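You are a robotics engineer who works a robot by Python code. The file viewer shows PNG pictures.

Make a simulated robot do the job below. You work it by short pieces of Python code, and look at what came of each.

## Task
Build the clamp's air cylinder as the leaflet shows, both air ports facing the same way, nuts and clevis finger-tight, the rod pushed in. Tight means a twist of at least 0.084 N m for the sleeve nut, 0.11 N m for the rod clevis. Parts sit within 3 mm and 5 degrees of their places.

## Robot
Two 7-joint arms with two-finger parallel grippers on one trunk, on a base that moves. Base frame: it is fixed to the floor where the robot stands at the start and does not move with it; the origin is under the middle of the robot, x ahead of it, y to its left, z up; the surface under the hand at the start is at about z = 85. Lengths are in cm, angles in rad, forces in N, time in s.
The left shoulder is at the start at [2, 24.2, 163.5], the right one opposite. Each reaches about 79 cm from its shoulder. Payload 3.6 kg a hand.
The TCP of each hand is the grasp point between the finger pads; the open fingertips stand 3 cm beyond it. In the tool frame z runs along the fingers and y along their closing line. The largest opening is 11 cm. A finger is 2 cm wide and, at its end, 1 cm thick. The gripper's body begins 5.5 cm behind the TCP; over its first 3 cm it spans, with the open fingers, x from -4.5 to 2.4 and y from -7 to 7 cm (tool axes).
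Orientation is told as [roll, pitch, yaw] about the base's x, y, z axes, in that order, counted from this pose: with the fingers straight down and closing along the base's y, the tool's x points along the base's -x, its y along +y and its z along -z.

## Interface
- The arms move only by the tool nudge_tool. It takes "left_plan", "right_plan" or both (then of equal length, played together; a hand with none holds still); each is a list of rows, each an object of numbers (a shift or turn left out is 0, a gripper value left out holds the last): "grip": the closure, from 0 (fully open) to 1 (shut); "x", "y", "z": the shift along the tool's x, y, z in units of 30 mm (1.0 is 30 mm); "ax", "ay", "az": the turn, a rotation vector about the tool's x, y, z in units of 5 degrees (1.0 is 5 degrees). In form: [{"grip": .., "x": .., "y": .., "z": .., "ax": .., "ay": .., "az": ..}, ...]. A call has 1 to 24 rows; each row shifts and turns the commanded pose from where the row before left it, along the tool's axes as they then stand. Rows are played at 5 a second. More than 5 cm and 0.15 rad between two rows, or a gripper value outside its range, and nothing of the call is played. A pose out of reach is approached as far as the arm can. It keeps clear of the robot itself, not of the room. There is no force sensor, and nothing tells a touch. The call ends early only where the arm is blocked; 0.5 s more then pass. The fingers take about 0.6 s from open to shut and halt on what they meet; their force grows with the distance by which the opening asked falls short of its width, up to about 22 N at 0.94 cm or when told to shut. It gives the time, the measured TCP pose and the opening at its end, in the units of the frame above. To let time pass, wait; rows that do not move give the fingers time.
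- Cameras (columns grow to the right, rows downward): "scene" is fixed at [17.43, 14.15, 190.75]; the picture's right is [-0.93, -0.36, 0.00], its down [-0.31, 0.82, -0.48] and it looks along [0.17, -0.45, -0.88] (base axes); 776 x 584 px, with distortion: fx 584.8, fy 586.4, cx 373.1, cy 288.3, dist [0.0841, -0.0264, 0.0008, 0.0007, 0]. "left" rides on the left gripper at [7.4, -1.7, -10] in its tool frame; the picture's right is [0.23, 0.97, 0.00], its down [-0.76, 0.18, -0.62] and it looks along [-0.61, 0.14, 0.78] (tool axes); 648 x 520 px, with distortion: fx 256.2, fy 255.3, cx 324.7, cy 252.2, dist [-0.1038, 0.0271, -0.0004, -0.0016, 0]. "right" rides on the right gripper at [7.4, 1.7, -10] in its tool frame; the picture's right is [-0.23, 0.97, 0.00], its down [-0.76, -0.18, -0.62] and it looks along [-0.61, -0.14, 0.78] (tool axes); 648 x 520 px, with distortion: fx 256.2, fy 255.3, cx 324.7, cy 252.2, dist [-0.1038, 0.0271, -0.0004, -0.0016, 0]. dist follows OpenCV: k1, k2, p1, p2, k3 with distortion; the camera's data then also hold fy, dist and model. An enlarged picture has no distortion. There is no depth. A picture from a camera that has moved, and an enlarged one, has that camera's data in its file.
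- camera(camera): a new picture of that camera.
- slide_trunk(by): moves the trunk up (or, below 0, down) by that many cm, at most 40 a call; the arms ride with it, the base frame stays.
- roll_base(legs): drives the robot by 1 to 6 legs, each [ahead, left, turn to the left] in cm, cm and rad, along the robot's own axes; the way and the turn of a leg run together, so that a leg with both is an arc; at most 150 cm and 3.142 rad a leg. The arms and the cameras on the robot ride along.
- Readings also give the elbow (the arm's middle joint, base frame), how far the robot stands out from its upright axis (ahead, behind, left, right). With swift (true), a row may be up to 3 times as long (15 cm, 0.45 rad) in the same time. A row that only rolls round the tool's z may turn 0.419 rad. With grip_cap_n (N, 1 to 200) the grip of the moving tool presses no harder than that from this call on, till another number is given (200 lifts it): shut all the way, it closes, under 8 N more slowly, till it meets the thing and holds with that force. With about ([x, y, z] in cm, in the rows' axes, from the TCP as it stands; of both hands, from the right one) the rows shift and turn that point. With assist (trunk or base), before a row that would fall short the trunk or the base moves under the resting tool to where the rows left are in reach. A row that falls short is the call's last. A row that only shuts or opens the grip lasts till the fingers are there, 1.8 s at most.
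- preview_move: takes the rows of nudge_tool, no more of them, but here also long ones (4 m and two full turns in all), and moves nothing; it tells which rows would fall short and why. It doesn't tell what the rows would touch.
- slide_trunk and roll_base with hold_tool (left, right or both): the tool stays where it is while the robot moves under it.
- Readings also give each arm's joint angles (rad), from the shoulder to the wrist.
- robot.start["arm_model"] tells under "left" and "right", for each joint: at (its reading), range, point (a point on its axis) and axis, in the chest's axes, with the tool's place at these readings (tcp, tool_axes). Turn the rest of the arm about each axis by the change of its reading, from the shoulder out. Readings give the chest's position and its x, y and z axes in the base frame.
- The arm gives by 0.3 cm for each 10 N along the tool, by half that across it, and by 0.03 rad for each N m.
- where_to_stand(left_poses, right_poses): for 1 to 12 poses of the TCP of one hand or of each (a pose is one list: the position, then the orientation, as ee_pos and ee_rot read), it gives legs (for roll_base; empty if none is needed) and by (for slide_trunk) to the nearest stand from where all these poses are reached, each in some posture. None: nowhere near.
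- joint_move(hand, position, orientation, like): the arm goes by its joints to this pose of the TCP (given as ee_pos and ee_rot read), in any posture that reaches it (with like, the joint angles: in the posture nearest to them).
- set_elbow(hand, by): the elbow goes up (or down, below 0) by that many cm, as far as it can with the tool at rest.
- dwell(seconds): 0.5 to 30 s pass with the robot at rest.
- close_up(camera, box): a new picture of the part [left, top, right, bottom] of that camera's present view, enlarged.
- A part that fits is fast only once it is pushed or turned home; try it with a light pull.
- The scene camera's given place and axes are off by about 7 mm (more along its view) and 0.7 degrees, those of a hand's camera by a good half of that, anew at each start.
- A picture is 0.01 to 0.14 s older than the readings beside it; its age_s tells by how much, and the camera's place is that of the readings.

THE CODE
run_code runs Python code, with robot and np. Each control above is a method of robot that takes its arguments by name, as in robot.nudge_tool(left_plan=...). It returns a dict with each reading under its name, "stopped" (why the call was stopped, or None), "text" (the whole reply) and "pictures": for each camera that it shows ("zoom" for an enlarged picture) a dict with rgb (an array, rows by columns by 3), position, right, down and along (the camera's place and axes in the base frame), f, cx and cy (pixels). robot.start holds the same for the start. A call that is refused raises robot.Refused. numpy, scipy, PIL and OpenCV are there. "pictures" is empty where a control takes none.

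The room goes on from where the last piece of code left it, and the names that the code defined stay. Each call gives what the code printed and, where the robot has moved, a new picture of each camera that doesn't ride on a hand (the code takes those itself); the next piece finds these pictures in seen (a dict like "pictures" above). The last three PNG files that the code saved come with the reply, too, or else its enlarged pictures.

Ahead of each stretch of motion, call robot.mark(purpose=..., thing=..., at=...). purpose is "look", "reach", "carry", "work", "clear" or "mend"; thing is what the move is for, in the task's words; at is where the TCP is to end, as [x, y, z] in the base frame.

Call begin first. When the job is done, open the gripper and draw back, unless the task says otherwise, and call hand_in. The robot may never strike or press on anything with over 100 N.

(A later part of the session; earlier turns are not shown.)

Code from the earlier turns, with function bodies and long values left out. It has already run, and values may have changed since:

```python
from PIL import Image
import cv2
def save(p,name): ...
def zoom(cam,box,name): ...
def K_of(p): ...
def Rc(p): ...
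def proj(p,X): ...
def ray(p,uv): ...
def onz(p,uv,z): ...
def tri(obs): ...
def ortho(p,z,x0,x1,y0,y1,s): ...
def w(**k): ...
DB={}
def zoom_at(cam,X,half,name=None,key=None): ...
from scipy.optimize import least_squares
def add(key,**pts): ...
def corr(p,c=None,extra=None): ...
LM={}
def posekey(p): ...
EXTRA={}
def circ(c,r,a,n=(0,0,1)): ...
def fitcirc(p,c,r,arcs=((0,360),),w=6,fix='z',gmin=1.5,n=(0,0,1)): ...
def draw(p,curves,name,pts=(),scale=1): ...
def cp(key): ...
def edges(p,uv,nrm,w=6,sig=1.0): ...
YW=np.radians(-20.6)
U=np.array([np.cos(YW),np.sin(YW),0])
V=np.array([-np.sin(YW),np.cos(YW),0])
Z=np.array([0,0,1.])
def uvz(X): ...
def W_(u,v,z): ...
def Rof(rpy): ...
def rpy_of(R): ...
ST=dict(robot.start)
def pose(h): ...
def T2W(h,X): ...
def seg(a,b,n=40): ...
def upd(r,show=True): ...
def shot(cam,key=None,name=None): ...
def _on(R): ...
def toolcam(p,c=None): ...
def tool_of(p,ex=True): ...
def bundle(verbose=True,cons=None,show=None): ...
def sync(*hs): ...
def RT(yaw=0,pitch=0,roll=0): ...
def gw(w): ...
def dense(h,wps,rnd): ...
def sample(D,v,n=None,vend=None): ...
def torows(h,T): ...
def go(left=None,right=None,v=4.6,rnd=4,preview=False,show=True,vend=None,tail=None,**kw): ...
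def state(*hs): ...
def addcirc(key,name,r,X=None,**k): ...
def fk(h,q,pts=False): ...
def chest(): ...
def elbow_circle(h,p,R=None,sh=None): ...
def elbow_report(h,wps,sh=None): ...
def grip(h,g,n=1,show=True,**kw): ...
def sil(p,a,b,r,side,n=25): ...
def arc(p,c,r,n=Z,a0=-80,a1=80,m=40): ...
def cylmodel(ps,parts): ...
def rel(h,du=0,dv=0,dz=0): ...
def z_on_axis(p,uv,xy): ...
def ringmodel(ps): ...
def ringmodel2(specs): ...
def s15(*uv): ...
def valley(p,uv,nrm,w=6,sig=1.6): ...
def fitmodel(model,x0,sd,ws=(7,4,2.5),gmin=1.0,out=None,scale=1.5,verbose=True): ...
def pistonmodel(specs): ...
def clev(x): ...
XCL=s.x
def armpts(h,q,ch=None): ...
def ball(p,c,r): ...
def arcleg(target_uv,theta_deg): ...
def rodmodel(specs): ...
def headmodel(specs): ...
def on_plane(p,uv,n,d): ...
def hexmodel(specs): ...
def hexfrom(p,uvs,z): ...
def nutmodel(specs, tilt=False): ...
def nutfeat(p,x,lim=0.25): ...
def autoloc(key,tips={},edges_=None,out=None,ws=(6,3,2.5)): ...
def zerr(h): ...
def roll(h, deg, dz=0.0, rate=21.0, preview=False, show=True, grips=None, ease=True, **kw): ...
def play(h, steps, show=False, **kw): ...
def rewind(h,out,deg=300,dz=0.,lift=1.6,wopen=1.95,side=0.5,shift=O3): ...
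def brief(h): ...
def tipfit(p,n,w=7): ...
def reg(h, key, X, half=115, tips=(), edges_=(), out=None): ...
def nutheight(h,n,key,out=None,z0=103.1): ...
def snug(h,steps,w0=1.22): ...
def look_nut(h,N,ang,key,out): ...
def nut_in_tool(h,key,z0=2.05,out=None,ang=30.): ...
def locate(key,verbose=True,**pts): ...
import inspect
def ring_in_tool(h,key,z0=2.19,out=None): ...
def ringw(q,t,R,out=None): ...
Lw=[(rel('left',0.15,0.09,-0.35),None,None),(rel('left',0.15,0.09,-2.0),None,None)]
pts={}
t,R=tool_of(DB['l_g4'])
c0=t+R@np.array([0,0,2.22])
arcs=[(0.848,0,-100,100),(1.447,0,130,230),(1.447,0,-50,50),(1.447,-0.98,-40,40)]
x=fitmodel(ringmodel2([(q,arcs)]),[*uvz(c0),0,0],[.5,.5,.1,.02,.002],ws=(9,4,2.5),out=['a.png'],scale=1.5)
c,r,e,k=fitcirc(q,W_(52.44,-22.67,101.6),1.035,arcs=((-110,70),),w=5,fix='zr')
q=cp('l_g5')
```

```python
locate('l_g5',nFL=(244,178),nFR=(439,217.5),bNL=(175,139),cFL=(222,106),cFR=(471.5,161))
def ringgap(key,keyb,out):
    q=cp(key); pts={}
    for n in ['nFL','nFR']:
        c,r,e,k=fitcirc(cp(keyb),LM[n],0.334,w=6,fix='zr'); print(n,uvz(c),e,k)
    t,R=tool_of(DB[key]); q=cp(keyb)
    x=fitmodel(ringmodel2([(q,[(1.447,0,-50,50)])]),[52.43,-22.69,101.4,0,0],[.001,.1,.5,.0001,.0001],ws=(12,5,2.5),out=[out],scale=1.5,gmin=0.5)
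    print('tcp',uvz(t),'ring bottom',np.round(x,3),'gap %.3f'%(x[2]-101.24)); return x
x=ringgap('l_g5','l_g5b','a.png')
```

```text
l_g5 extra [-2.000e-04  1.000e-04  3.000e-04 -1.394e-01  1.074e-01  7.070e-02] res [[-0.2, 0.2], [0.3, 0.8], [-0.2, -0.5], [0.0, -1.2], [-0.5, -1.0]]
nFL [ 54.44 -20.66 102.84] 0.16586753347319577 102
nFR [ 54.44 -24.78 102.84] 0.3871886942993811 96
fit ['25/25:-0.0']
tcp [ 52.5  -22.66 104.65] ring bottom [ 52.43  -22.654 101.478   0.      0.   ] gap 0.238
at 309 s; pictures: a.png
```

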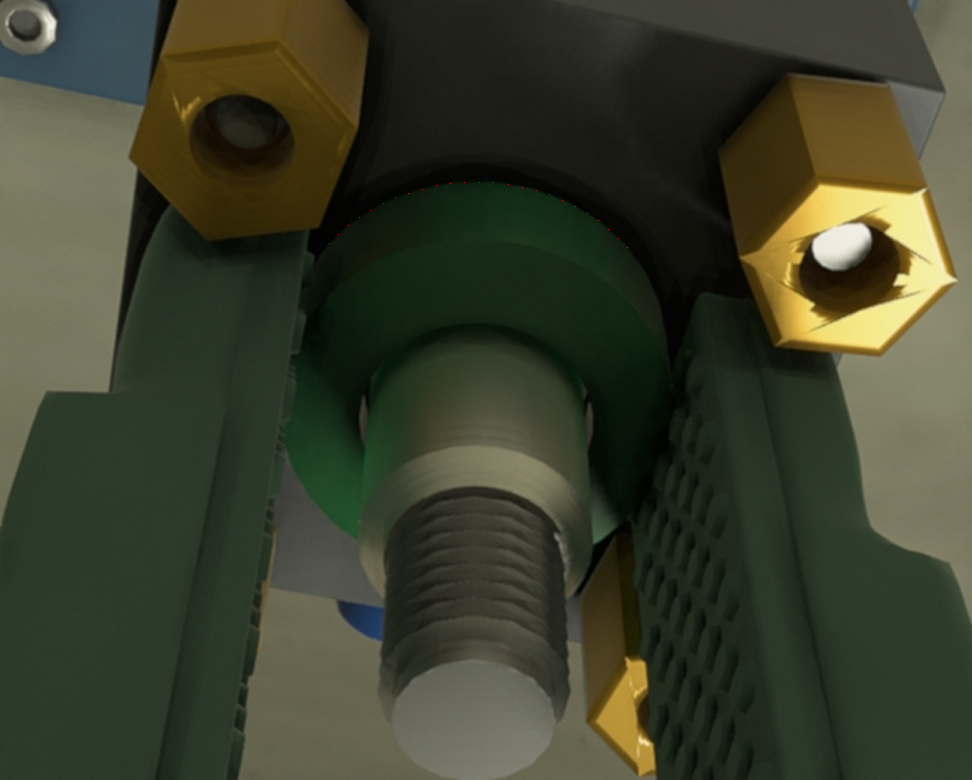

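```python
robot.mark(purpose='work',thing='green ring',at=list(map(float,W_(52.43,-22.69,104.4))))
play('left',[(W_(-0.02,-0.01,-0.15),0,None)]*3); brief('left')
p=zoom_at('left',W_(52.42,-22.7,102.5),125,'b.png','l_g6'); p=zoom_at('left',W_(52.42,-22.7,102.3),62,None,'l_g6b')
def reg_nuts(key,keyb=None,names=('nFL','nFR'),w=12):
    EXTRA.pop(posekey(DB[key]),None)
    for ww in (w,4):
        q=cp(key); pts={}
        for n in names:
            c,r,e,k=fitcirc(q,LM[n],0.334,w=ww,fix='zr'); pts[n]=tuple(proj(q,c)[0])
        locate(key,verbose=ww==4,**pts)
reg_nuts('l_g6'); x=ringgap('l_g6','l_g6b','a.png')
```

```text
tcp [ 52.46 -22.74 104.41] err [0.24 0.07 0.41] yawerr -0.40 w 2.78 j7 -1.21 t 309.9
l_g6 extra [-0.      0.0001 -0.0001  0.0037 -0.0168 -0.0176] res [[0.2, 0.2], [-0.2, -0.3]]
nFL [ 54.44 -20.66 102.84] 0.20077196367964462 105
nFR [ 54.44 -24.77 102.84] 0.38388591573900754 97
fit ['25/25:-0.0']
tcp [ 52.44 -22.7  104.41] ring bottom [ 52.43  -22.675 101.369   0.      0.   ] gap 0.129
at 310 s; pictures: scene, b.png, a.png
```

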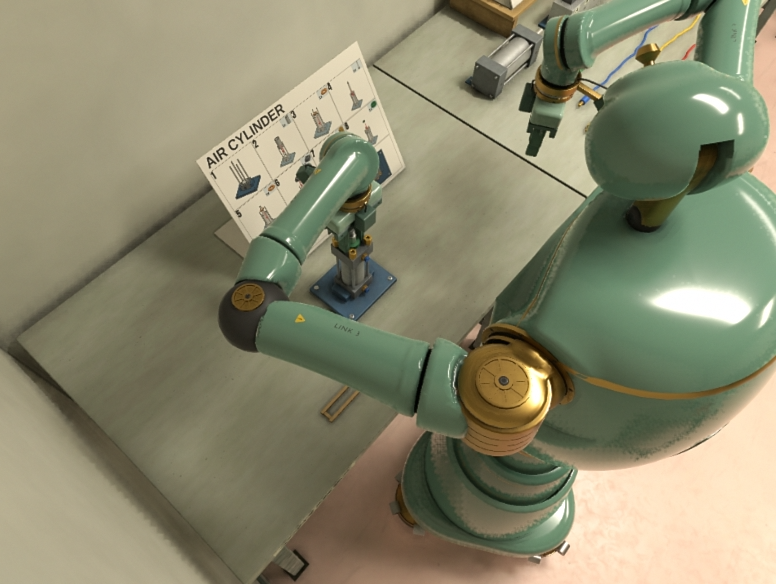

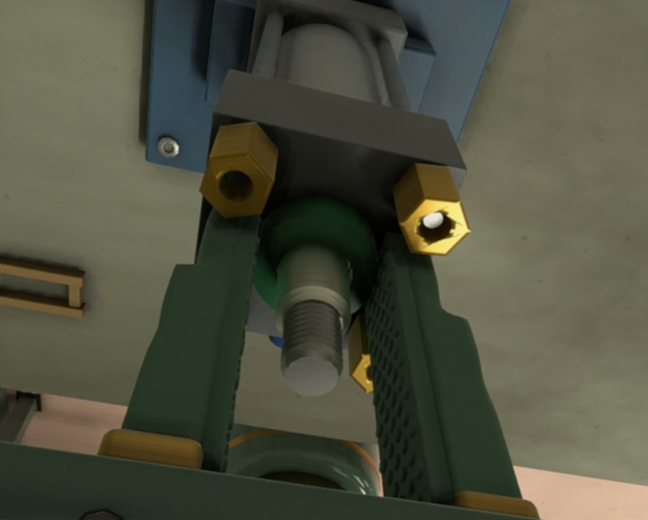

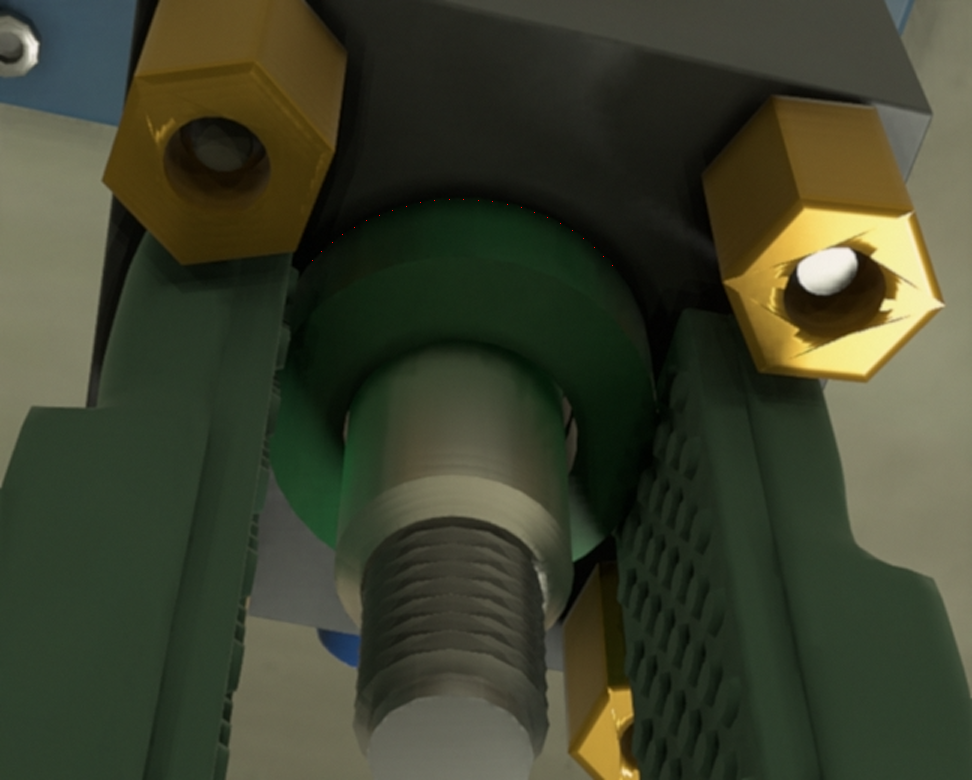

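```python
def reg_full(key,keyb,extra,names=('nFL','nFR')):
    for it in range(2):
        q=cp(key); pts={}
        for n in names:
            c,r,e,k=fitcirc(cp(keyb),LM[n],0.334,w=8 if it==0 else 4,fix='zr'); pts[n]=tuple(proj(q,c)[0])
        locate(key,verbose=it==1,**pts,**extra)
reg_full('l_g6','l_g6b',dict(cFL=(215,112.5),cFR=(465.5,168),bNL=(168,147)))
x=ringgap('l_g6','l_g6b','a.png')
for kb in ['l_gt2','l_g4b','l_g5b','l_g6b']:
    q=toolcam(DB[kb]); F=np.array([U,V,Z]).T@np.diag([-1.,1,-1])
    q=dict(q,position=F@q['position'],right=F@q['right'],down=F@q['down'],along=F@q['along'])
    x=fitmodel(ringmodel2([(q,[(1.447,0,-50,50)])]),[0.06,0,-3.17,0,0],[.0001,.1,.5,.0001,.0001],ws=(12,5,2.5),gmin=0.5,verbose=False); print(kb,np.round(x[:3],3))
```

```text
l_g6 extra [ 0.0004  0.0003 -0.      0.0084 -0.0089 -0.0115] res [[0.2, 0.4], [-0.5, -0.1], [-0.8, -0.7], [1.3, -0.1], [0.4, -0.4]]
nFL [ 54.44 -20.65 102.84] 0.20384735300698364 105
nFR [ 54.44 -24.77 102.84] 0.3988002086398974 97
fit ['25/25:-0.0']
tcp [ 52.44 -22.69 104.41] ring bottom [ 52.43 -22.67 101.36   0.     0.  ] gap 0.120
l_gt2 [ 6.000e-02 -2.000e-03 -3.182e+00]
l_g4b [ 0.06  -0.005 -3.175]
l_g5b [ 0.06  -0.005 -3.184]
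l_g6b [ 0.06  -0.007 -3.161]
at 310 s; pictures: a.png
```

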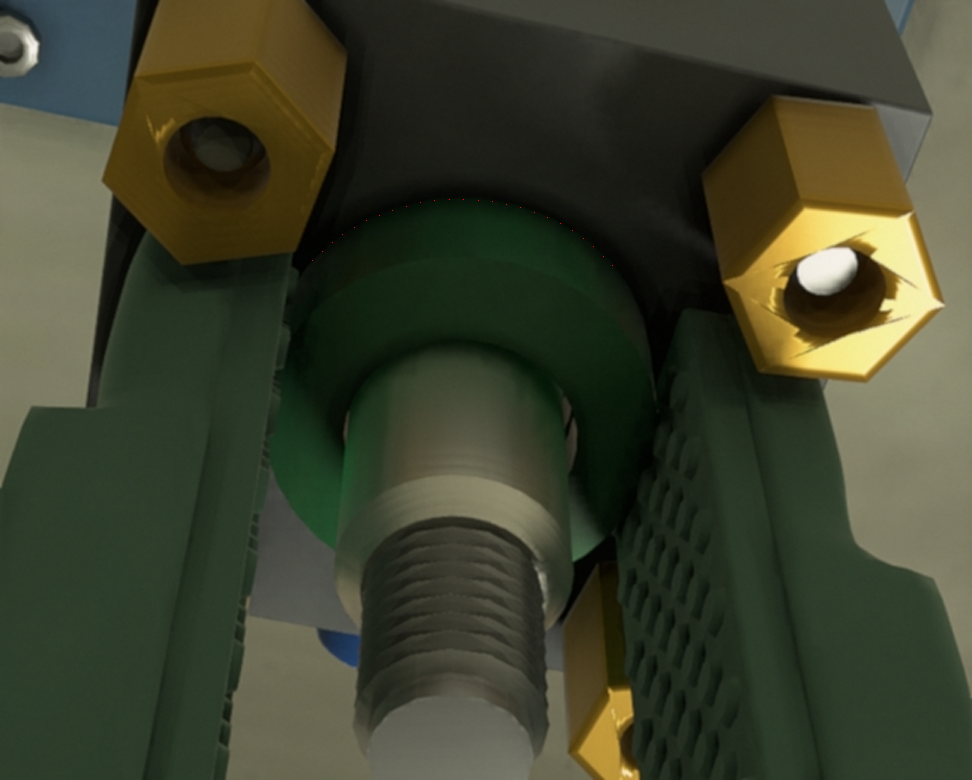

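```python
play('left',[(W_(0,0,-0.17),0,None)]*2); brief('left')
p=zoom_at('left',W_(52.42,-22.7,102.5),125,'b.png','l_g7'); p=zoom_at('left',W_(52.42,-22.7,102.3),62,None,'l_g7b')
reg_nuts('l_g7'); x=ringgap('l_g7','l_g7b','a.png')
q=toolcam(DB['l_g7b']); q=dict(q,position=F@q['position'],right=F@q['right'],down=F@q['down'],along=F@q['along'])
print(np.round(fitmodel(ringmodel2([(q,[(1.447,0,-50,50)])]),[0.06,0,-3.17,0,0],[.0001,.1,.5,.0001,.0001],ws=(12,5,2.5),gmin=0.5,verbose=False)[:3],3))
```

```text
tcp [ 52.47 -22.75 104.4 ] err [0.25 0.06 0.74] yawerr -0.52 w 2.78 j7 -1.21 t 310.7
l_g7 extra [-0.      0.0001 -0.0001 -0.0037 -0.0088 -0.0186] res [[0.2, 0.2], [-0.2, -0.2]]
nFL [ 54.44 -20.66 102.84] 0.19077889321226926 107
nFR [ 54.44 -24.77 102.84] 0.4158858586927773 97
fit ['24/25:-0.0']
tcp [ 52.43 -22.7  104.4 ] ring bottom [ 52.43  -22.677 101.377   0.      0.   ] gap 0.137
[ 0.06  -0.006 -3.149]
at 311 s; pictures: scene, b.png, a.png
```

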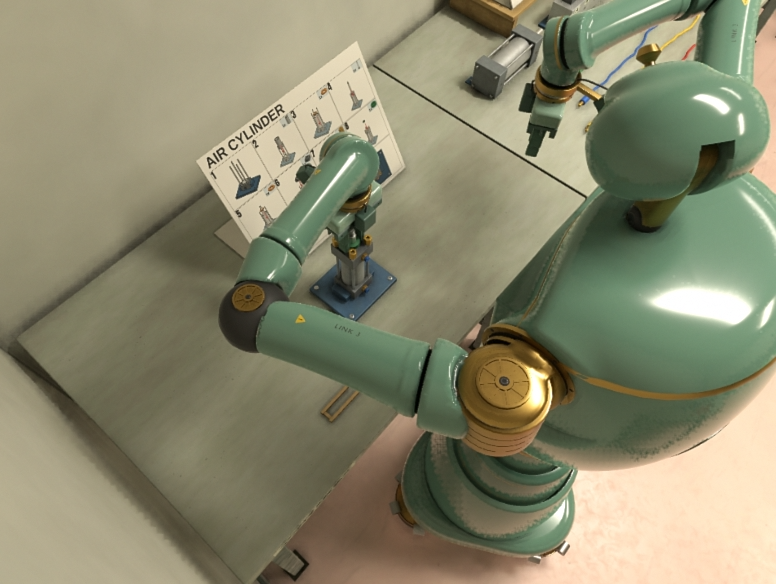

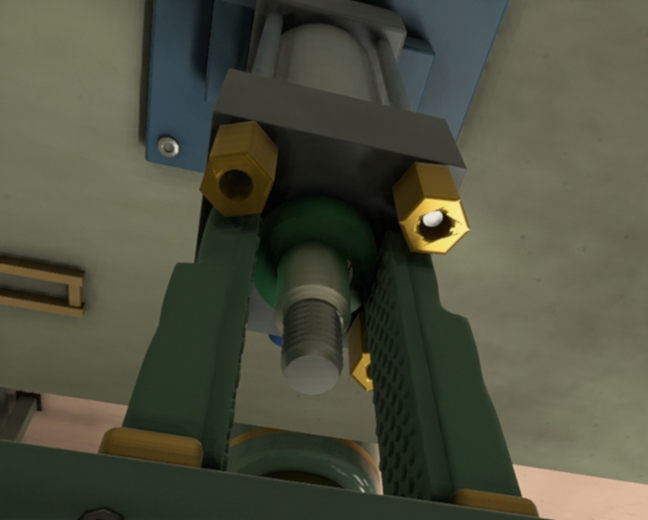

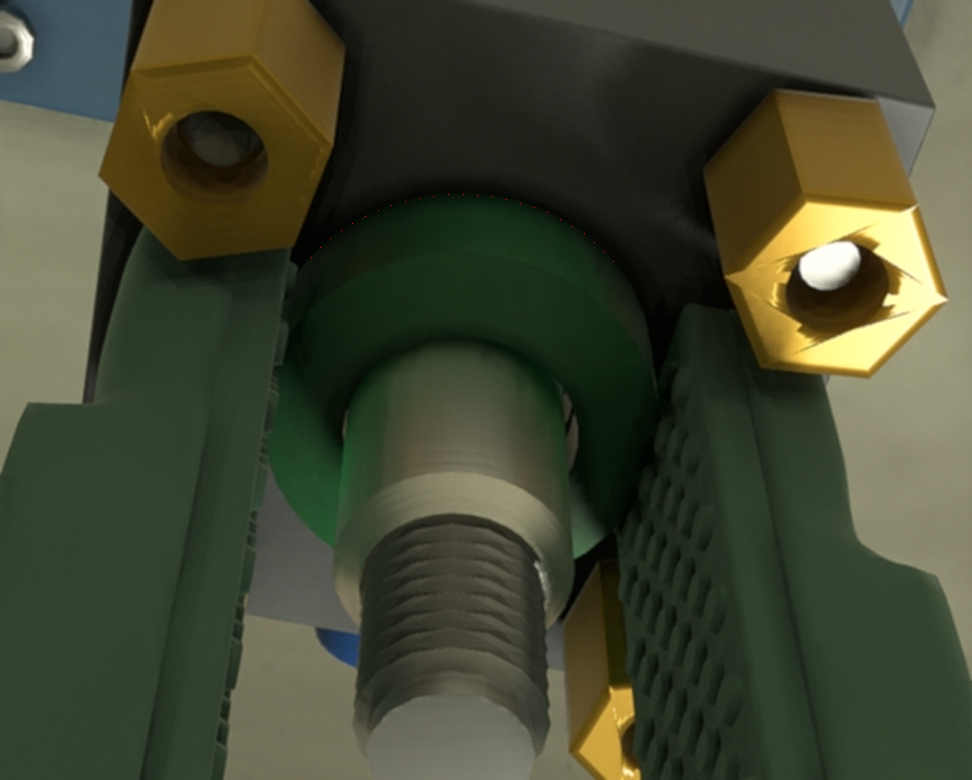

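```python
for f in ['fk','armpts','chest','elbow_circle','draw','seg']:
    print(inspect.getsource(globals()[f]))
print({k:v for k,v in ST.items() if k not in ('left_joint angles','right_joint angles')})
print(robot.start['arm_model']['left'])
def boxedges(h,x0,x1,y0,y1,z0,z1):
    C=[(x,y,z) for x in (x0,x1) for y in (y0,y1) for z in (z0,z1)]; o=[]
    for i in range(8):
        for j in range(i):
            if sum(a!=b for a,b in zip(C[i],C[j]))==1: o.append(T2W(h,np.linspace(C[i],C[j],30)))
    return o
for h,nm in (('left','a.png'),('right','b.png')):
    p=zoom_at('scene',T2W(h,[0,0,-10])[0],80,None,'s_'+h)
    draw(cp('s_'+h),boxedges(h,-4.5,2.4,-7,7,-8.5,-5.5),nm,scale=1.3)
```

```text
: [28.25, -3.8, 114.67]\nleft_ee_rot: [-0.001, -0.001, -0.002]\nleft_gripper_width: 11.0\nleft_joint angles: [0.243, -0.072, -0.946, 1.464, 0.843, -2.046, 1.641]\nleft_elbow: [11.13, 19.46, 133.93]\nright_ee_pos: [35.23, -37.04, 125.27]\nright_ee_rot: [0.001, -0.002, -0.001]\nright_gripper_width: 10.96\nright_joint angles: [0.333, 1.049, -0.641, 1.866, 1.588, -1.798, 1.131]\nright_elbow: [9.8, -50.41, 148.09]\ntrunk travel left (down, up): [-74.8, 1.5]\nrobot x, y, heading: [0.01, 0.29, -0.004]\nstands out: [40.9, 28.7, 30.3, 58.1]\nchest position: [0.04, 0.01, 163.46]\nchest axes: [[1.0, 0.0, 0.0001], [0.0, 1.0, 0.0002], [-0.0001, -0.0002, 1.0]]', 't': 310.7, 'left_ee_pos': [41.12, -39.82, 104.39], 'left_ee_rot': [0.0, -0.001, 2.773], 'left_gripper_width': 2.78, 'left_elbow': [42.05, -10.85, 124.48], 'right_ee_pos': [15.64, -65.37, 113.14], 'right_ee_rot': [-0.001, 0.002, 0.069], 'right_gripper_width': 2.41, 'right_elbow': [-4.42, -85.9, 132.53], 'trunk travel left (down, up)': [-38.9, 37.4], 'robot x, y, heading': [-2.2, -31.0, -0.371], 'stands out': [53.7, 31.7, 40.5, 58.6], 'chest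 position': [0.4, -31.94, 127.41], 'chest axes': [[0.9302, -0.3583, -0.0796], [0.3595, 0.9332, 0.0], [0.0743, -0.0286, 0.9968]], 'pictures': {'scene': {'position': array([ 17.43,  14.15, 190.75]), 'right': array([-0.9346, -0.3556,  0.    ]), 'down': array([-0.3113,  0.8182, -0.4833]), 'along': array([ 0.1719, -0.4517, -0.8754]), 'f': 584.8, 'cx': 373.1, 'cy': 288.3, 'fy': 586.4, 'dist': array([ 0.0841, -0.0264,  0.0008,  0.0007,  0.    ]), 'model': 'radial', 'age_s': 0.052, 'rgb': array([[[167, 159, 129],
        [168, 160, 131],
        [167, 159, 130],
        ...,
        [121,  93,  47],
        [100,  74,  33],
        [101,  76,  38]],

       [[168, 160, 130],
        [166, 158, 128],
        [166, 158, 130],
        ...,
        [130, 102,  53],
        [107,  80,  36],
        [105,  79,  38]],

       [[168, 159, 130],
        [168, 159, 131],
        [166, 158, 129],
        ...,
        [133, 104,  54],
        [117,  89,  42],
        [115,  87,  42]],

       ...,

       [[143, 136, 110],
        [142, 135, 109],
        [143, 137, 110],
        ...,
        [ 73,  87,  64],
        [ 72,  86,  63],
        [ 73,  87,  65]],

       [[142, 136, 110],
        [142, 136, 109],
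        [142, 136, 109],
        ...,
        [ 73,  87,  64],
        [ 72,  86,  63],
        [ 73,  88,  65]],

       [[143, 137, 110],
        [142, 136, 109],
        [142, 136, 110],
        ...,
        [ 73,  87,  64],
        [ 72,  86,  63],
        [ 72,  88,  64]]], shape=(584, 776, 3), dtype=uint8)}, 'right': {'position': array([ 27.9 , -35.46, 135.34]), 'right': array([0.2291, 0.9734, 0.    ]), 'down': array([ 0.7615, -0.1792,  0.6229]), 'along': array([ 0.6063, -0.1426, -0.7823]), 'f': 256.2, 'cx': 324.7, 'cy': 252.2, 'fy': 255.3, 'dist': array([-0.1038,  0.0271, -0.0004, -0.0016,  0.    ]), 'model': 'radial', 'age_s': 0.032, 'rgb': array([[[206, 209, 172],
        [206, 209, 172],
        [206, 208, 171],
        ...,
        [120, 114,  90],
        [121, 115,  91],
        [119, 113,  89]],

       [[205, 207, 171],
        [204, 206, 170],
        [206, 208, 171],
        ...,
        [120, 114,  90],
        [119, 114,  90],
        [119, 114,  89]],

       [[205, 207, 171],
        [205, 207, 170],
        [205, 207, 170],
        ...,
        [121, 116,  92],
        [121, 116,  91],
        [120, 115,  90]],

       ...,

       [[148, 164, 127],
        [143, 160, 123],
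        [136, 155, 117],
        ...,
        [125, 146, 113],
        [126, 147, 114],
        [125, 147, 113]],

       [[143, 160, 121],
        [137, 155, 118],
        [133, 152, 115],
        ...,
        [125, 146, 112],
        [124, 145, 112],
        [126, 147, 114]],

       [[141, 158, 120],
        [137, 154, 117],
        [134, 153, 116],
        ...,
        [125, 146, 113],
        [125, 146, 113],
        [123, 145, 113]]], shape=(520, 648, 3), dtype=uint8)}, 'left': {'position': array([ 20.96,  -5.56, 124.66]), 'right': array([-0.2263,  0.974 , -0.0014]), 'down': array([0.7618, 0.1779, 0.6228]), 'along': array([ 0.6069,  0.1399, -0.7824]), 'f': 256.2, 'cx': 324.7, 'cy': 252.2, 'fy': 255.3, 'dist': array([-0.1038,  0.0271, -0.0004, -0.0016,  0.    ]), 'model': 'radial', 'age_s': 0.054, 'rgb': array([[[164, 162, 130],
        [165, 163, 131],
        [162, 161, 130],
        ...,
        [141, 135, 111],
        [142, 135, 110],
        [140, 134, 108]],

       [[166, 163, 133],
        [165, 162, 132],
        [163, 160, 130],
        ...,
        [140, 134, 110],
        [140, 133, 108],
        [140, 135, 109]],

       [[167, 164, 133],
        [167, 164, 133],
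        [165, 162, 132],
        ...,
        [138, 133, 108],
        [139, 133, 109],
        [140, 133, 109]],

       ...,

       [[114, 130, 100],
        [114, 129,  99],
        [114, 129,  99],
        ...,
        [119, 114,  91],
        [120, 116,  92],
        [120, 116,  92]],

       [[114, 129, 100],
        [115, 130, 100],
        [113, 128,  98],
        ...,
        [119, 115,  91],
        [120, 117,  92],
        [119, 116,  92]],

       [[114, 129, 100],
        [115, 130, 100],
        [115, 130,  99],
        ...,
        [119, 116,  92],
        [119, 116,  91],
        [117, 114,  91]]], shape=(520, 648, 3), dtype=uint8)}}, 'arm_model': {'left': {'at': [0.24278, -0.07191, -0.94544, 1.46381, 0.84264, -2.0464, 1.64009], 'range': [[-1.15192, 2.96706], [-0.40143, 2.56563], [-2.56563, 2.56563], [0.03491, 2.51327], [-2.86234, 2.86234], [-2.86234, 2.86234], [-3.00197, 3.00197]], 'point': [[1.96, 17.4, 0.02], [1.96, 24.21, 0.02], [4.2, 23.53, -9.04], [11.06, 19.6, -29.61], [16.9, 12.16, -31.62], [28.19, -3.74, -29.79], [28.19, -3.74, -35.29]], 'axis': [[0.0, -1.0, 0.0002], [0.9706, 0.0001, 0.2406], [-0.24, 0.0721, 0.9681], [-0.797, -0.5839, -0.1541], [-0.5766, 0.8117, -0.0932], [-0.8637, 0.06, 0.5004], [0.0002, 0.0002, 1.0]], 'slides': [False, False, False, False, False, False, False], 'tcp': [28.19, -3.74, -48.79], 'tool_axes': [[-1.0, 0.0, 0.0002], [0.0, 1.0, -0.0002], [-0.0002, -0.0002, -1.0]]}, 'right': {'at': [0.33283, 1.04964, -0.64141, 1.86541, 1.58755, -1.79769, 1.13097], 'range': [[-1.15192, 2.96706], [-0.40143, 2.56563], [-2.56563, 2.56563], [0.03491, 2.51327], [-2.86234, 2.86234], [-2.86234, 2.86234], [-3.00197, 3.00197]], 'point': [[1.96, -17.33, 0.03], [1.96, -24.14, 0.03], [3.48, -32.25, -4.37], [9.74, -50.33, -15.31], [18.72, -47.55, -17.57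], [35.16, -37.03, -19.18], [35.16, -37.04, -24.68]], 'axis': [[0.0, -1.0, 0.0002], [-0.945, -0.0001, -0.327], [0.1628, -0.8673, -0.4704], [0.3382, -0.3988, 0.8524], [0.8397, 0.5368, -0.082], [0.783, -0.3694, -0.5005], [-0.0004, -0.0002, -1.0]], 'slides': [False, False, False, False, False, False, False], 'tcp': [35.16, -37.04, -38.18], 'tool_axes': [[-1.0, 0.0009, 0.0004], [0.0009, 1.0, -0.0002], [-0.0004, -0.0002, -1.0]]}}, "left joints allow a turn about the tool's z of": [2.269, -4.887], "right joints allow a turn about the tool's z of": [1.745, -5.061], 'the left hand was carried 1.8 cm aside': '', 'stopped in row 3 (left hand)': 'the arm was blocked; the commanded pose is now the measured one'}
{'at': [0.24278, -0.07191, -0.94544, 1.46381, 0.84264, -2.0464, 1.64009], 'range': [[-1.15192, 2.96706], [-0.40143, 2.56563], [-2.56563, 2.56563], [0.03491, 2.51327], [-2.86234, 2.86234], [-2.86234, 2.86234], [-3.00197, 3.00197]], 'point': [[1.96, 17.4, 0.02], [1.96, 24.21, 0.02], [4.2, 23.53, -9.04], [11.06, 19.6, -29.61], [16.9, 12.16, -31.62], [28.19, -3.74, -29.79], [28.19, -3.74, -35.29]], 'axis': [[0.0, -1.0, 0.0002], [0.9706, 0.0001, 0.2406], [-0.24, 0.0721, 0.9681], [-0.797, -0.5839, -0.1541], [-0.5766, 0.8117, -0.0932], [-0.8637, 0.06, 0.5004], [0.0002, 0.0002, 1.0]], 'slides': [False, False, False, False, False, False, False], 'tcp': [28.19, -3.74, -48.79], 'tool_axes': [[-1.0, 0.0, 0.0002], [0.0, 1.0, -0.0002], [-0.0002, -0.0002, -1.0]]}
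at 311 s; pictures: a.png, b.png
```

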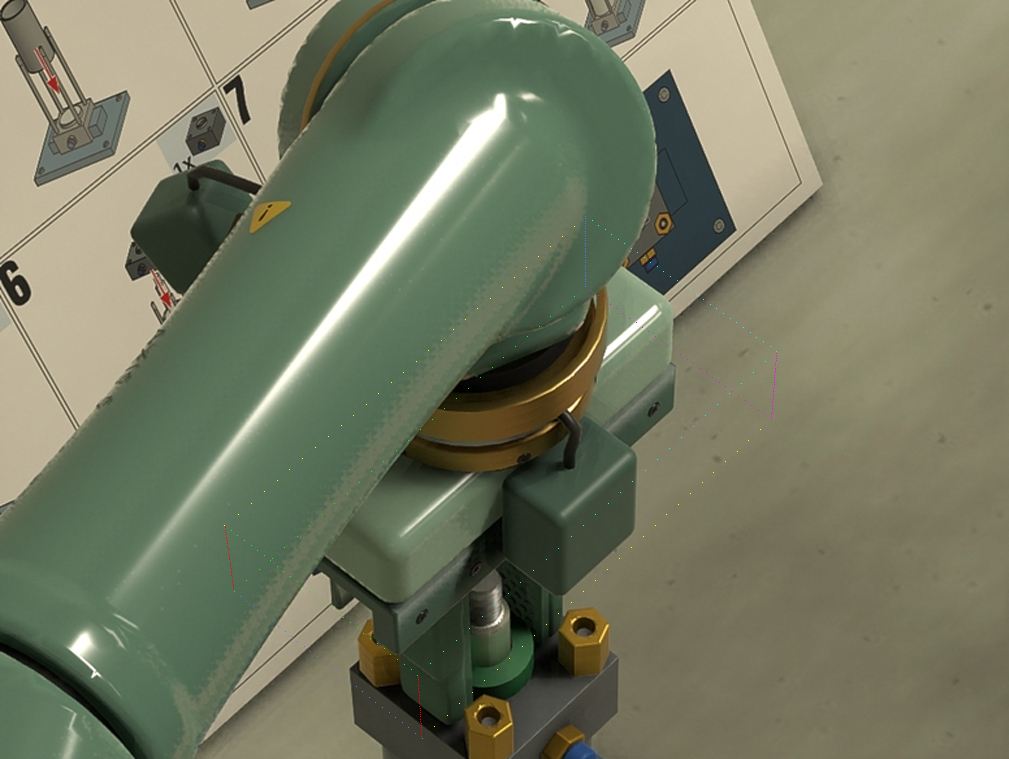

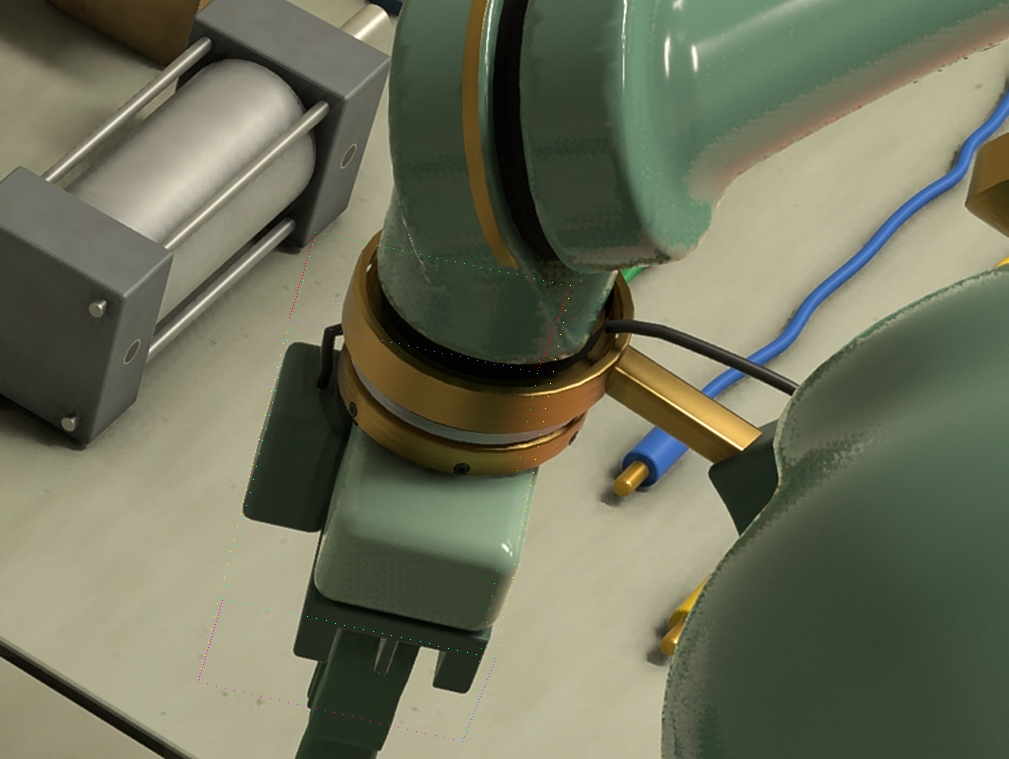

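```python
print(list(DB.keys())); print(XCL)
for h,nm in (('left','a.png'),('right','b.png')):
    draw(cp('s_'+h),boxedges(h,-2.2,2.2,-5.7,5.7,-10.6,-5.5)+boxedges(h,-4.5,-2.2,-1.5,1.5,-10.3,-6.7)+boxedges(h,6.2,9.6,-3.3 if h=='left' else 0.1,-0.1 if h=='left' else 3.3,-13,-9),nm,scale=1.3)
save(robot.start['pictures']['scene'],'c.png')
```

```text
['S_fix', 'R0_fix', 'L0_fix', 'S_head', 'R0_head', 'L0_head', 'S_barrel', 'S_rod', 'S_ringL', 'S_ringR', 'S_nut4', 'R0_ringR', 'R0', 'L0', 'S0', 'L0_f-1', 'L0_f1', 'R0_f-1', 'R0_f1', 'L1', 'R1', 'S1', 'L1_barrel', 'L1_fix', 'R1_fix', 'R1_nut4', 'R1_ring', 'L1_nut2', 'L2', 'R2', 'L2_head', 'L2_rod', 'L2_barrel', 'R2_fix', 'R2_ring', 'L3', 'L3_barrel', 'S_nut3', 'S_nut2', 'L3_ring', 'L3_green', 'L4_barrel', 'L5_barrel', 'L6', 'L6_fix', 'R6', 'R6_ring', 'R6_fix', 'S6_fix', 'L6_bar', 'L7_bar', 'S7_fix', 'R7_fix', 'L8_bar', 'S8_fix', 'R8_fix', 'R9_ring', 'L9_rod', 'S9_fix', 'R10_ring', 'L10_rod', 'R11_ring', 'S11_fix', 'R12_ring', 'S12_fix', 'R13_in', 'L14_rod', 'S14_fix', 'R14_fix', 'L15_rod', 'S15_fix', 'R15_fix', 'L16_rod', 'R16_fix', 'L17_rod', 'S17_fix', 'L18', 'S18_fix', 'L18_ring', 'L19', 'R19', 'L19_ring', 'L20', 'L20_ring', 'L20_clevis', 'L20_wall', 'L21_ring', 'S_col', 'S_arm', 'L22_ring', 'L23_ring', 'L24_ring', 'S24_fix', 'R24_fix', 'L25_ring', 'S25_fix', 'R25_fix', 'L26_in', 'L27_head', 'L27', 'L27_green', 'L28_head', 'L29_head', 'S29_fix', 'R29_fix', 'L29_fix', 'L30_head', 'S30_fix', 'R30_fix', 'L30_fix', 'S31_fix', 'R31_fix', 'S32_fix', 'R32_fix', 'L32_head', 'R32_nut3', 'R32_nut4', 'L33_nut', 'S33_fix', 'R33_fix', 'L34_nut', 'L35_nut', 'S35_fix', 'R35_fix', 'L35_n', 'L36_nut', 'R36_fix', 'L36_n', 'L37_nut', 'R37_fix', 'L38_nut', 'R38_fix', 'S38_fix', 'L39_nut', 'L40_nut', 'L41_nut', 'L41_reg', 'L42_reg', 'L42_nut',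 'L43_reg', 'L43_nut', 'L44_nut', 'L44_reg', 'L45_nut', 'S46_frame', 'L47_nut', 'R47_nut', 'S47_fix', 'L48_n', 'R48_n', 'L49_nut', 'S49_fix', 'L50_nut', 's_now', 'l_now', 'r_now', 'r_fr0', 'l_g0', 'r_n3t', 'r_fr1', 'l_g1', 'r_fr2', 'l_g2', 'r_fr3', 'r_fr4', 'r_fr5', 'r_fr6', 'r_fr7', 'r_n4a', 'r_n4b', 'r_n4t', 'r_nl0', 'r_n4u', 'r_nl1', 'r_n4v', 'r_nl2', 'r_nl6', 'l_gt', 'l_g3', 'l_gt2', 'l_g4', 'l_g4b', 'l_g5', 'l_g5b', 'r_g5b', 'l_g6', 'l_g6b', 'l_g7', 'l_g7b', 's_left', 's_right']
[ 89.61711342 -32.73676902  29.35903158   1.15510518   1.1761276
   0.53797434   5.38070316   1.86137794   2.44750199   1.16416604]
at 311 s; pictures: a.png, b.png, c.png
```

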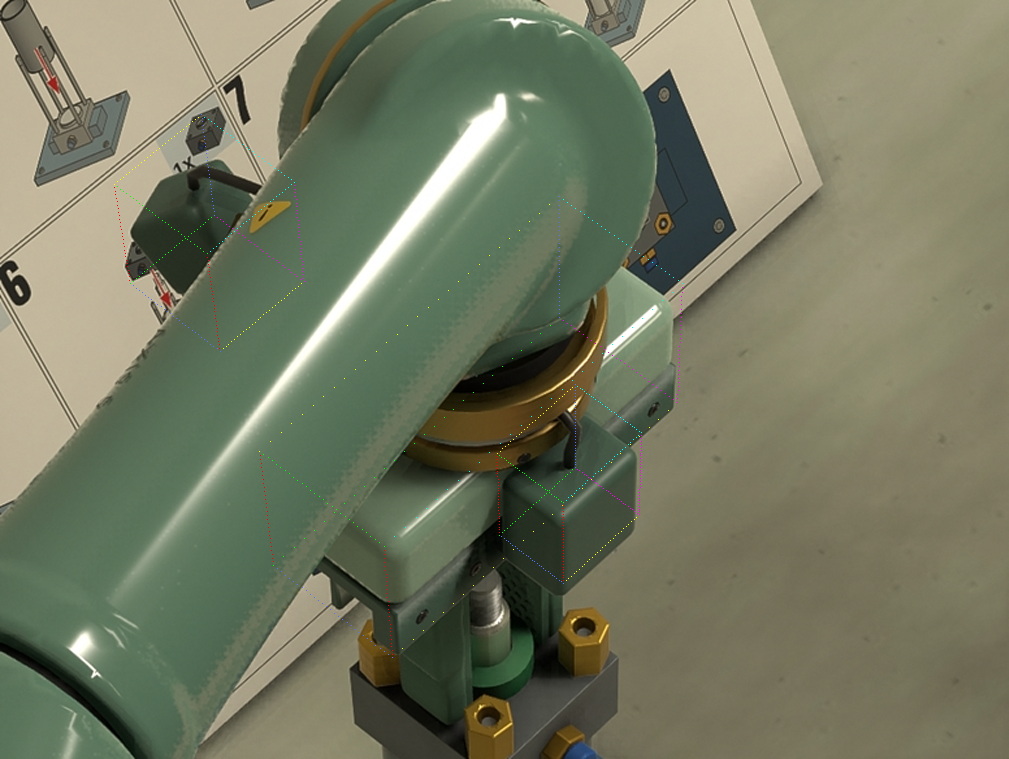

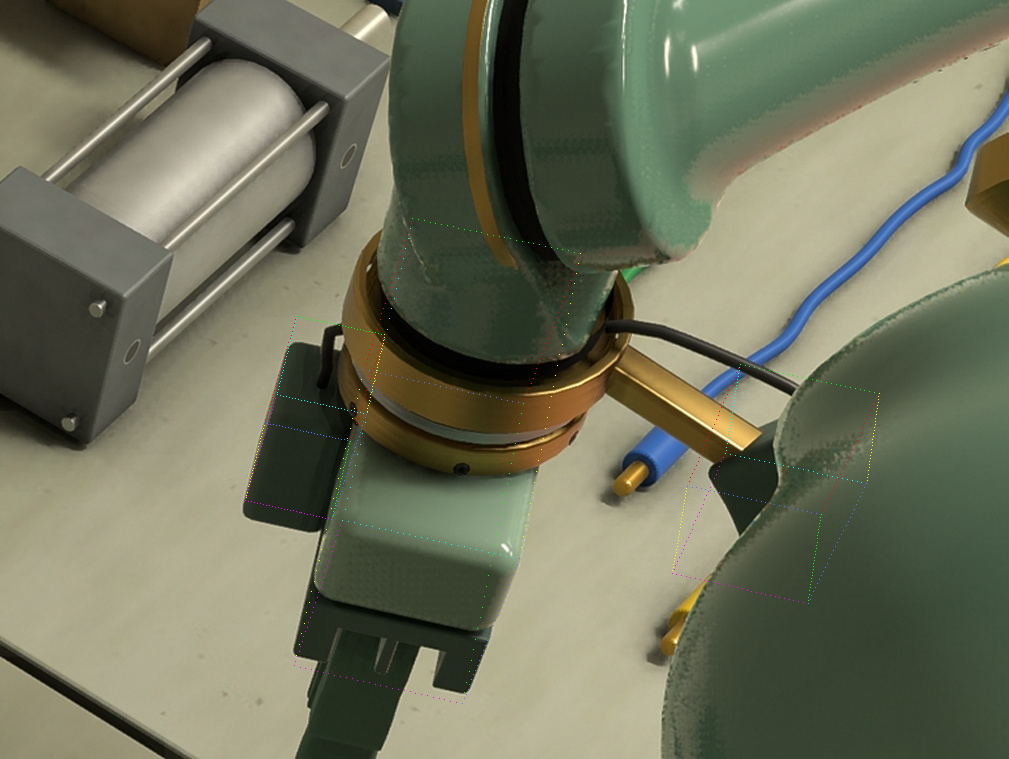

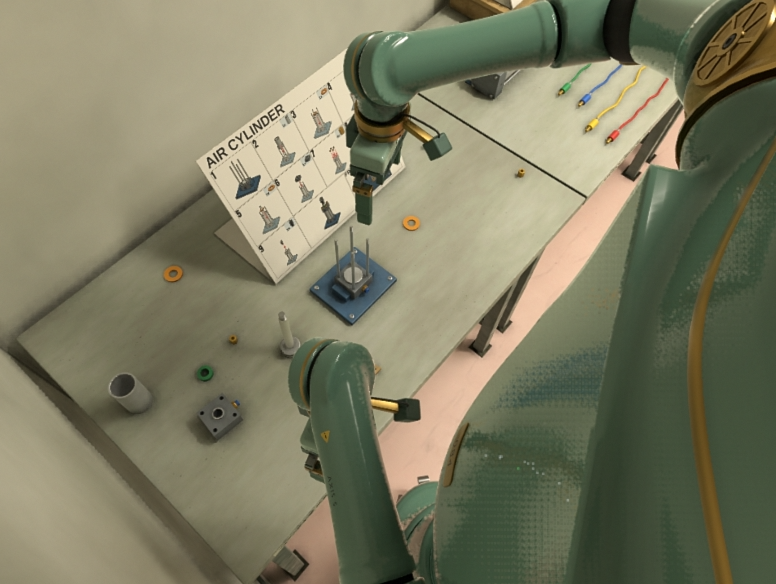

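```python
for k,n in (('L20_clevis','a.png'),('L20_wall','b.png'),('S_col','c.png')):
    Image.fromarray(cv2.resize(DB[k]['rgb'],None,fx=1.3,fy=1.3,interpolation=cv2.INTER_CUBIC)).save(n); print(k,uvz(DB[k]['position']),DB[k]['f'])
```

```text
L20_clevis [ 74.9    0.93 106.95] 1310.8
L20_wall [ 74.9    0.93 106.95] 482.0
S_col [ 11.34  19.38 190.75] 1431.9
at 311 s; pictures: a.png, b.png, c.png
```

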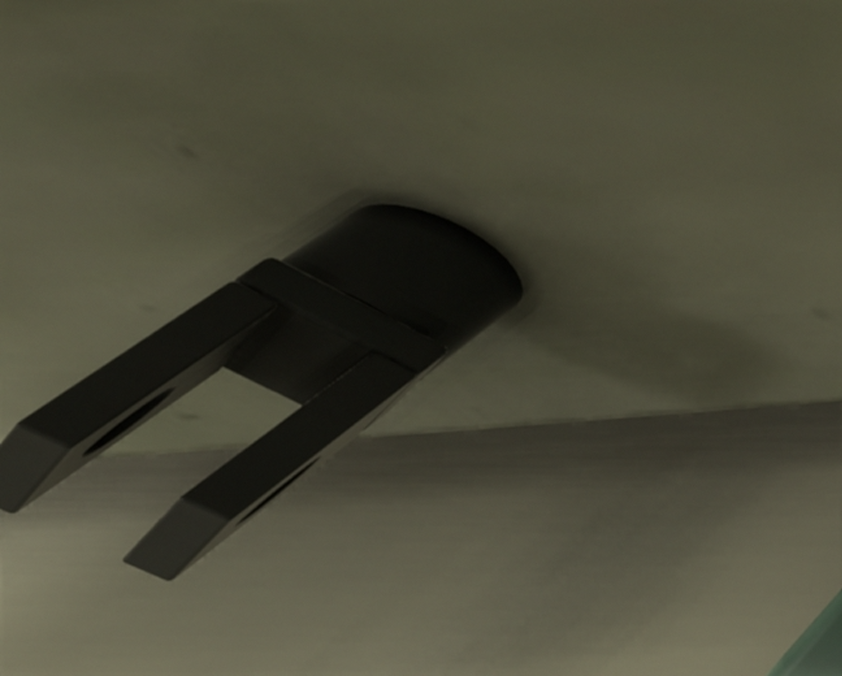

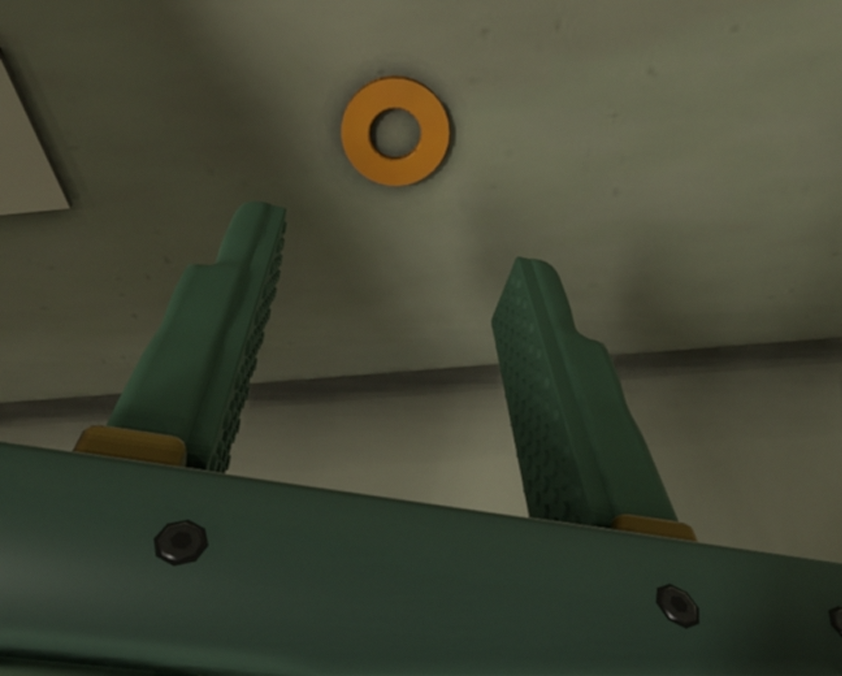

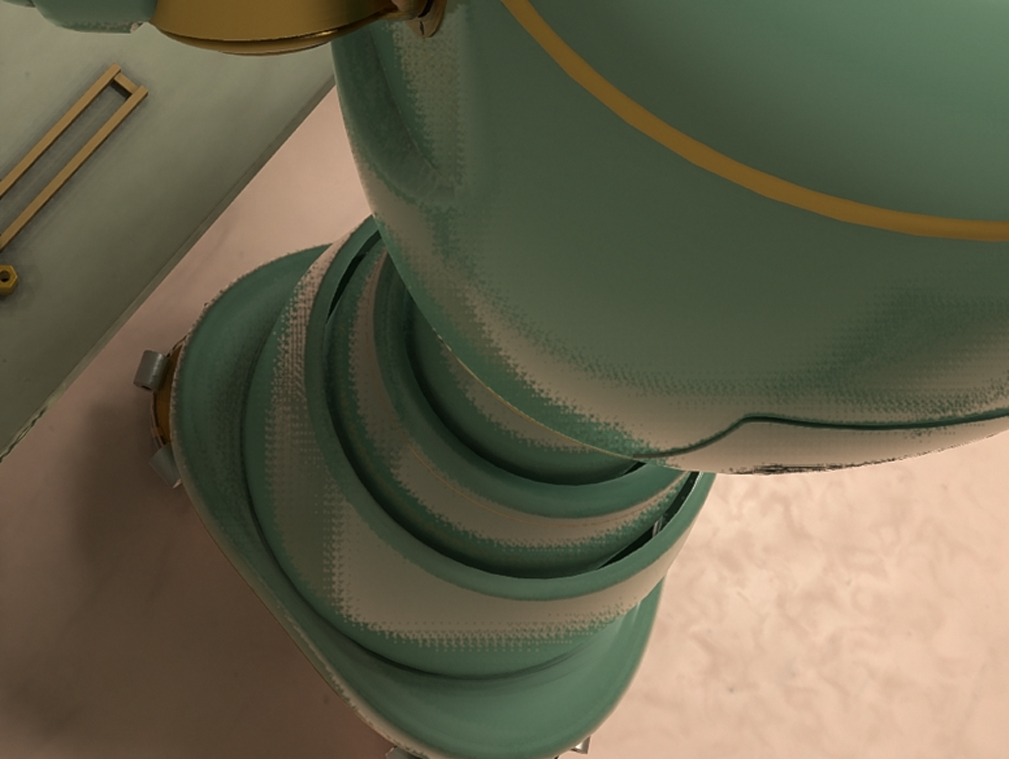

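```python
x,y,hh=ST['robot x, y, heading']; B0=np.array([x,y,0.]); print(uvz(B0),np.degrees(hh-YW))
p=dict(robot.close_up(camera='scene',box=[385,410,605,575])['pictures']['zoom']); p['cam']='scene'; DB['s_col2']=p; q=cp('s_col2')
A=np.radians(np.arange(0,360,2.))
draw(q,[circ(B0+Z*77,14,A),circ(B0+Z*55,18.7,A),circ(B0+Z*77,10,A),circ(B0+Z*0,30,A)],'a.png',scale=1.3)
s0=dict(robot.start['pictures']['scene']); im=s0['rgb'][440:584,340:532]; Image.fromarray(cv2.resize(im,None,fx=5,fy=5,interpolation=cv2.INTER_CUBIC)).save('b.png')
p=dict(robot.close_up(camera='scene',box=[220,420,420,570])['pictures']['zoom']); save(p,'c.png')
```

```text
[  8.85 -29.79   0.  ] -0.6567341993535412
at 311 s; pictures: a.png, b.png, c.png
```

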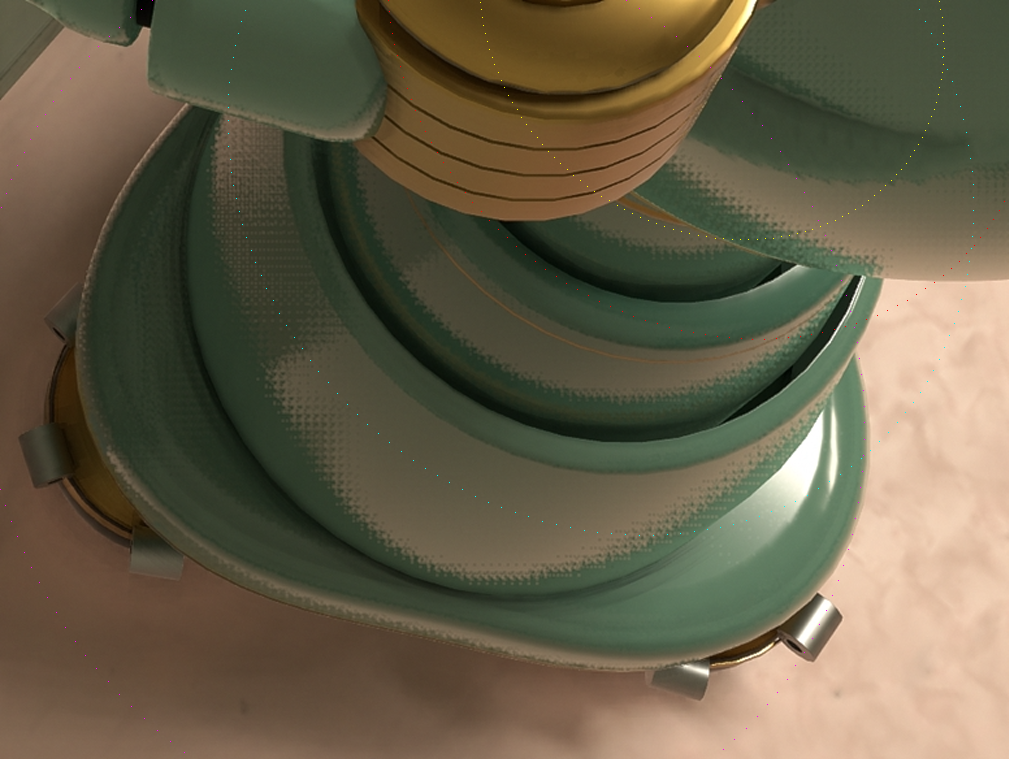

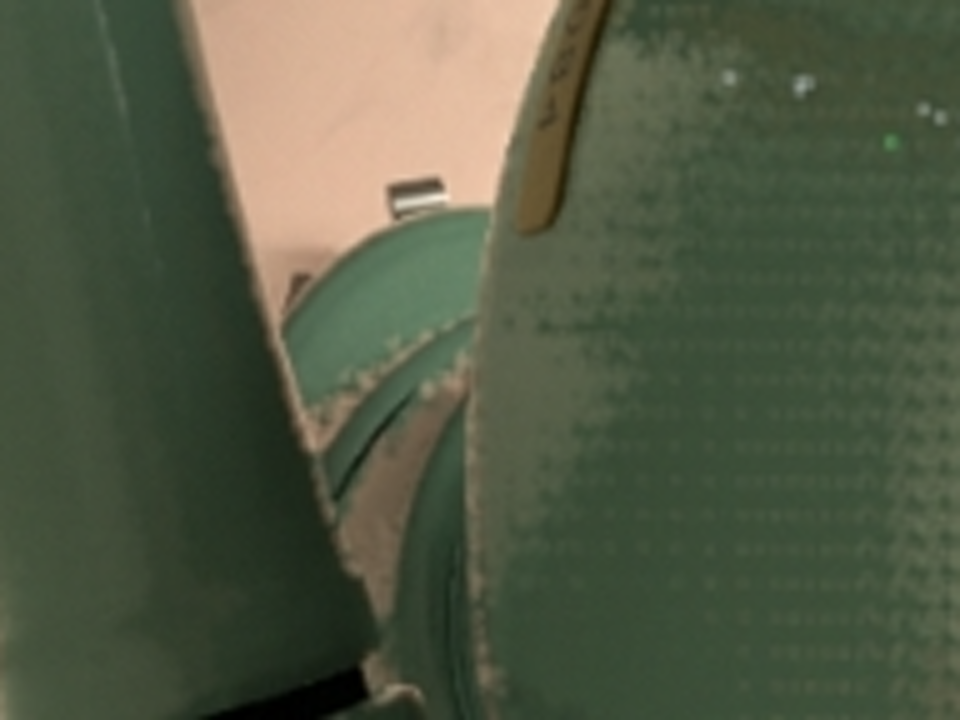

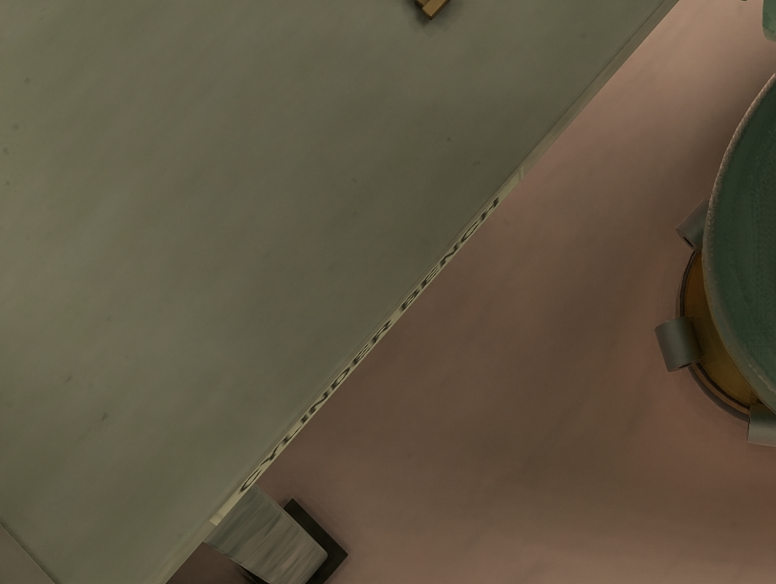

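```python
def rimfit(q,pts,v0,sc=1.3):
    pts=(np.array(pts,float)+.5)/sc-.5
    def f(x):
        P=np.array([onz(q,pt,x[1]) for pt in pts]); return np.linalg.norm(P-W_(x[0],v0,x[1]),axis=1)-x[2]
    s=least_squares(f,[9,55,15]); return np.round(s.x,1),np.round(np.abs(s.fun).max(),2)
q=cp('s_col2')
R1o=[(283,170),(300,270),(360,370),(450,435),(560,468),(640,472),(730,455),(810,405),(860,340),(880,285)]
R1i=[(315,180),(335,260),(400,355),(500,420),(620,442),(720,428),(800,385),(850,320),(866,280)]
R2o=[(435,210),(480,275),(560,328),(680,348),(780,325),(838,280)]
R2i=[(500,222),(560,275),(660,301),(750,292),(785,272)]
R0=[(190,200),(195,300),(240,430),(330,535),(450,590),(540,600),(650,575)]
for n,P in (('tube1 outer',R1o),('tube1 inner',R1i),('tube2 outer',R2o),('tube2 inner',R2i),('tube1 foot',R0)): print(n,rimfit(q,P,-29.8))
# table edge thickness
q0=cp('s_now')
for r_ in [robot.where_to_stand(left_poses=[list(map(float,np.r_[W_(89.6,-32.7,92),0,0,np.radians(29.4)+YW]))])]: print({k:v for k,v in r_.items() if k!='pictures'})
```

```text
tube1 outer (array([ 9. , 51.5, 15.8]), np.float64(0.43))
tube1 inner (array([ 8.8, 53.4, 14.5]), np.float64(0.23))
tube2 outer (array([ 8.6, 63.1, 11.7]), np.float64(0.15))
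tube2 inner (array([ 8.6, 64.9, 10. ]), np.float64(0.13))
tube1 foot (array([ 8.5, 27. , 18.4]), np.float64(0.2))
{'stopped': None, 'text': 'legs: [[7.5, -7.5, 0.0], [0.0, 0.0, -1.047]]\nby: -10.0', 'legs': [[7.5, -7.5, 0.0], [0.0, 0.0, -1.047]], 'by': -10.0}
at 311 s; pictures: scene
```

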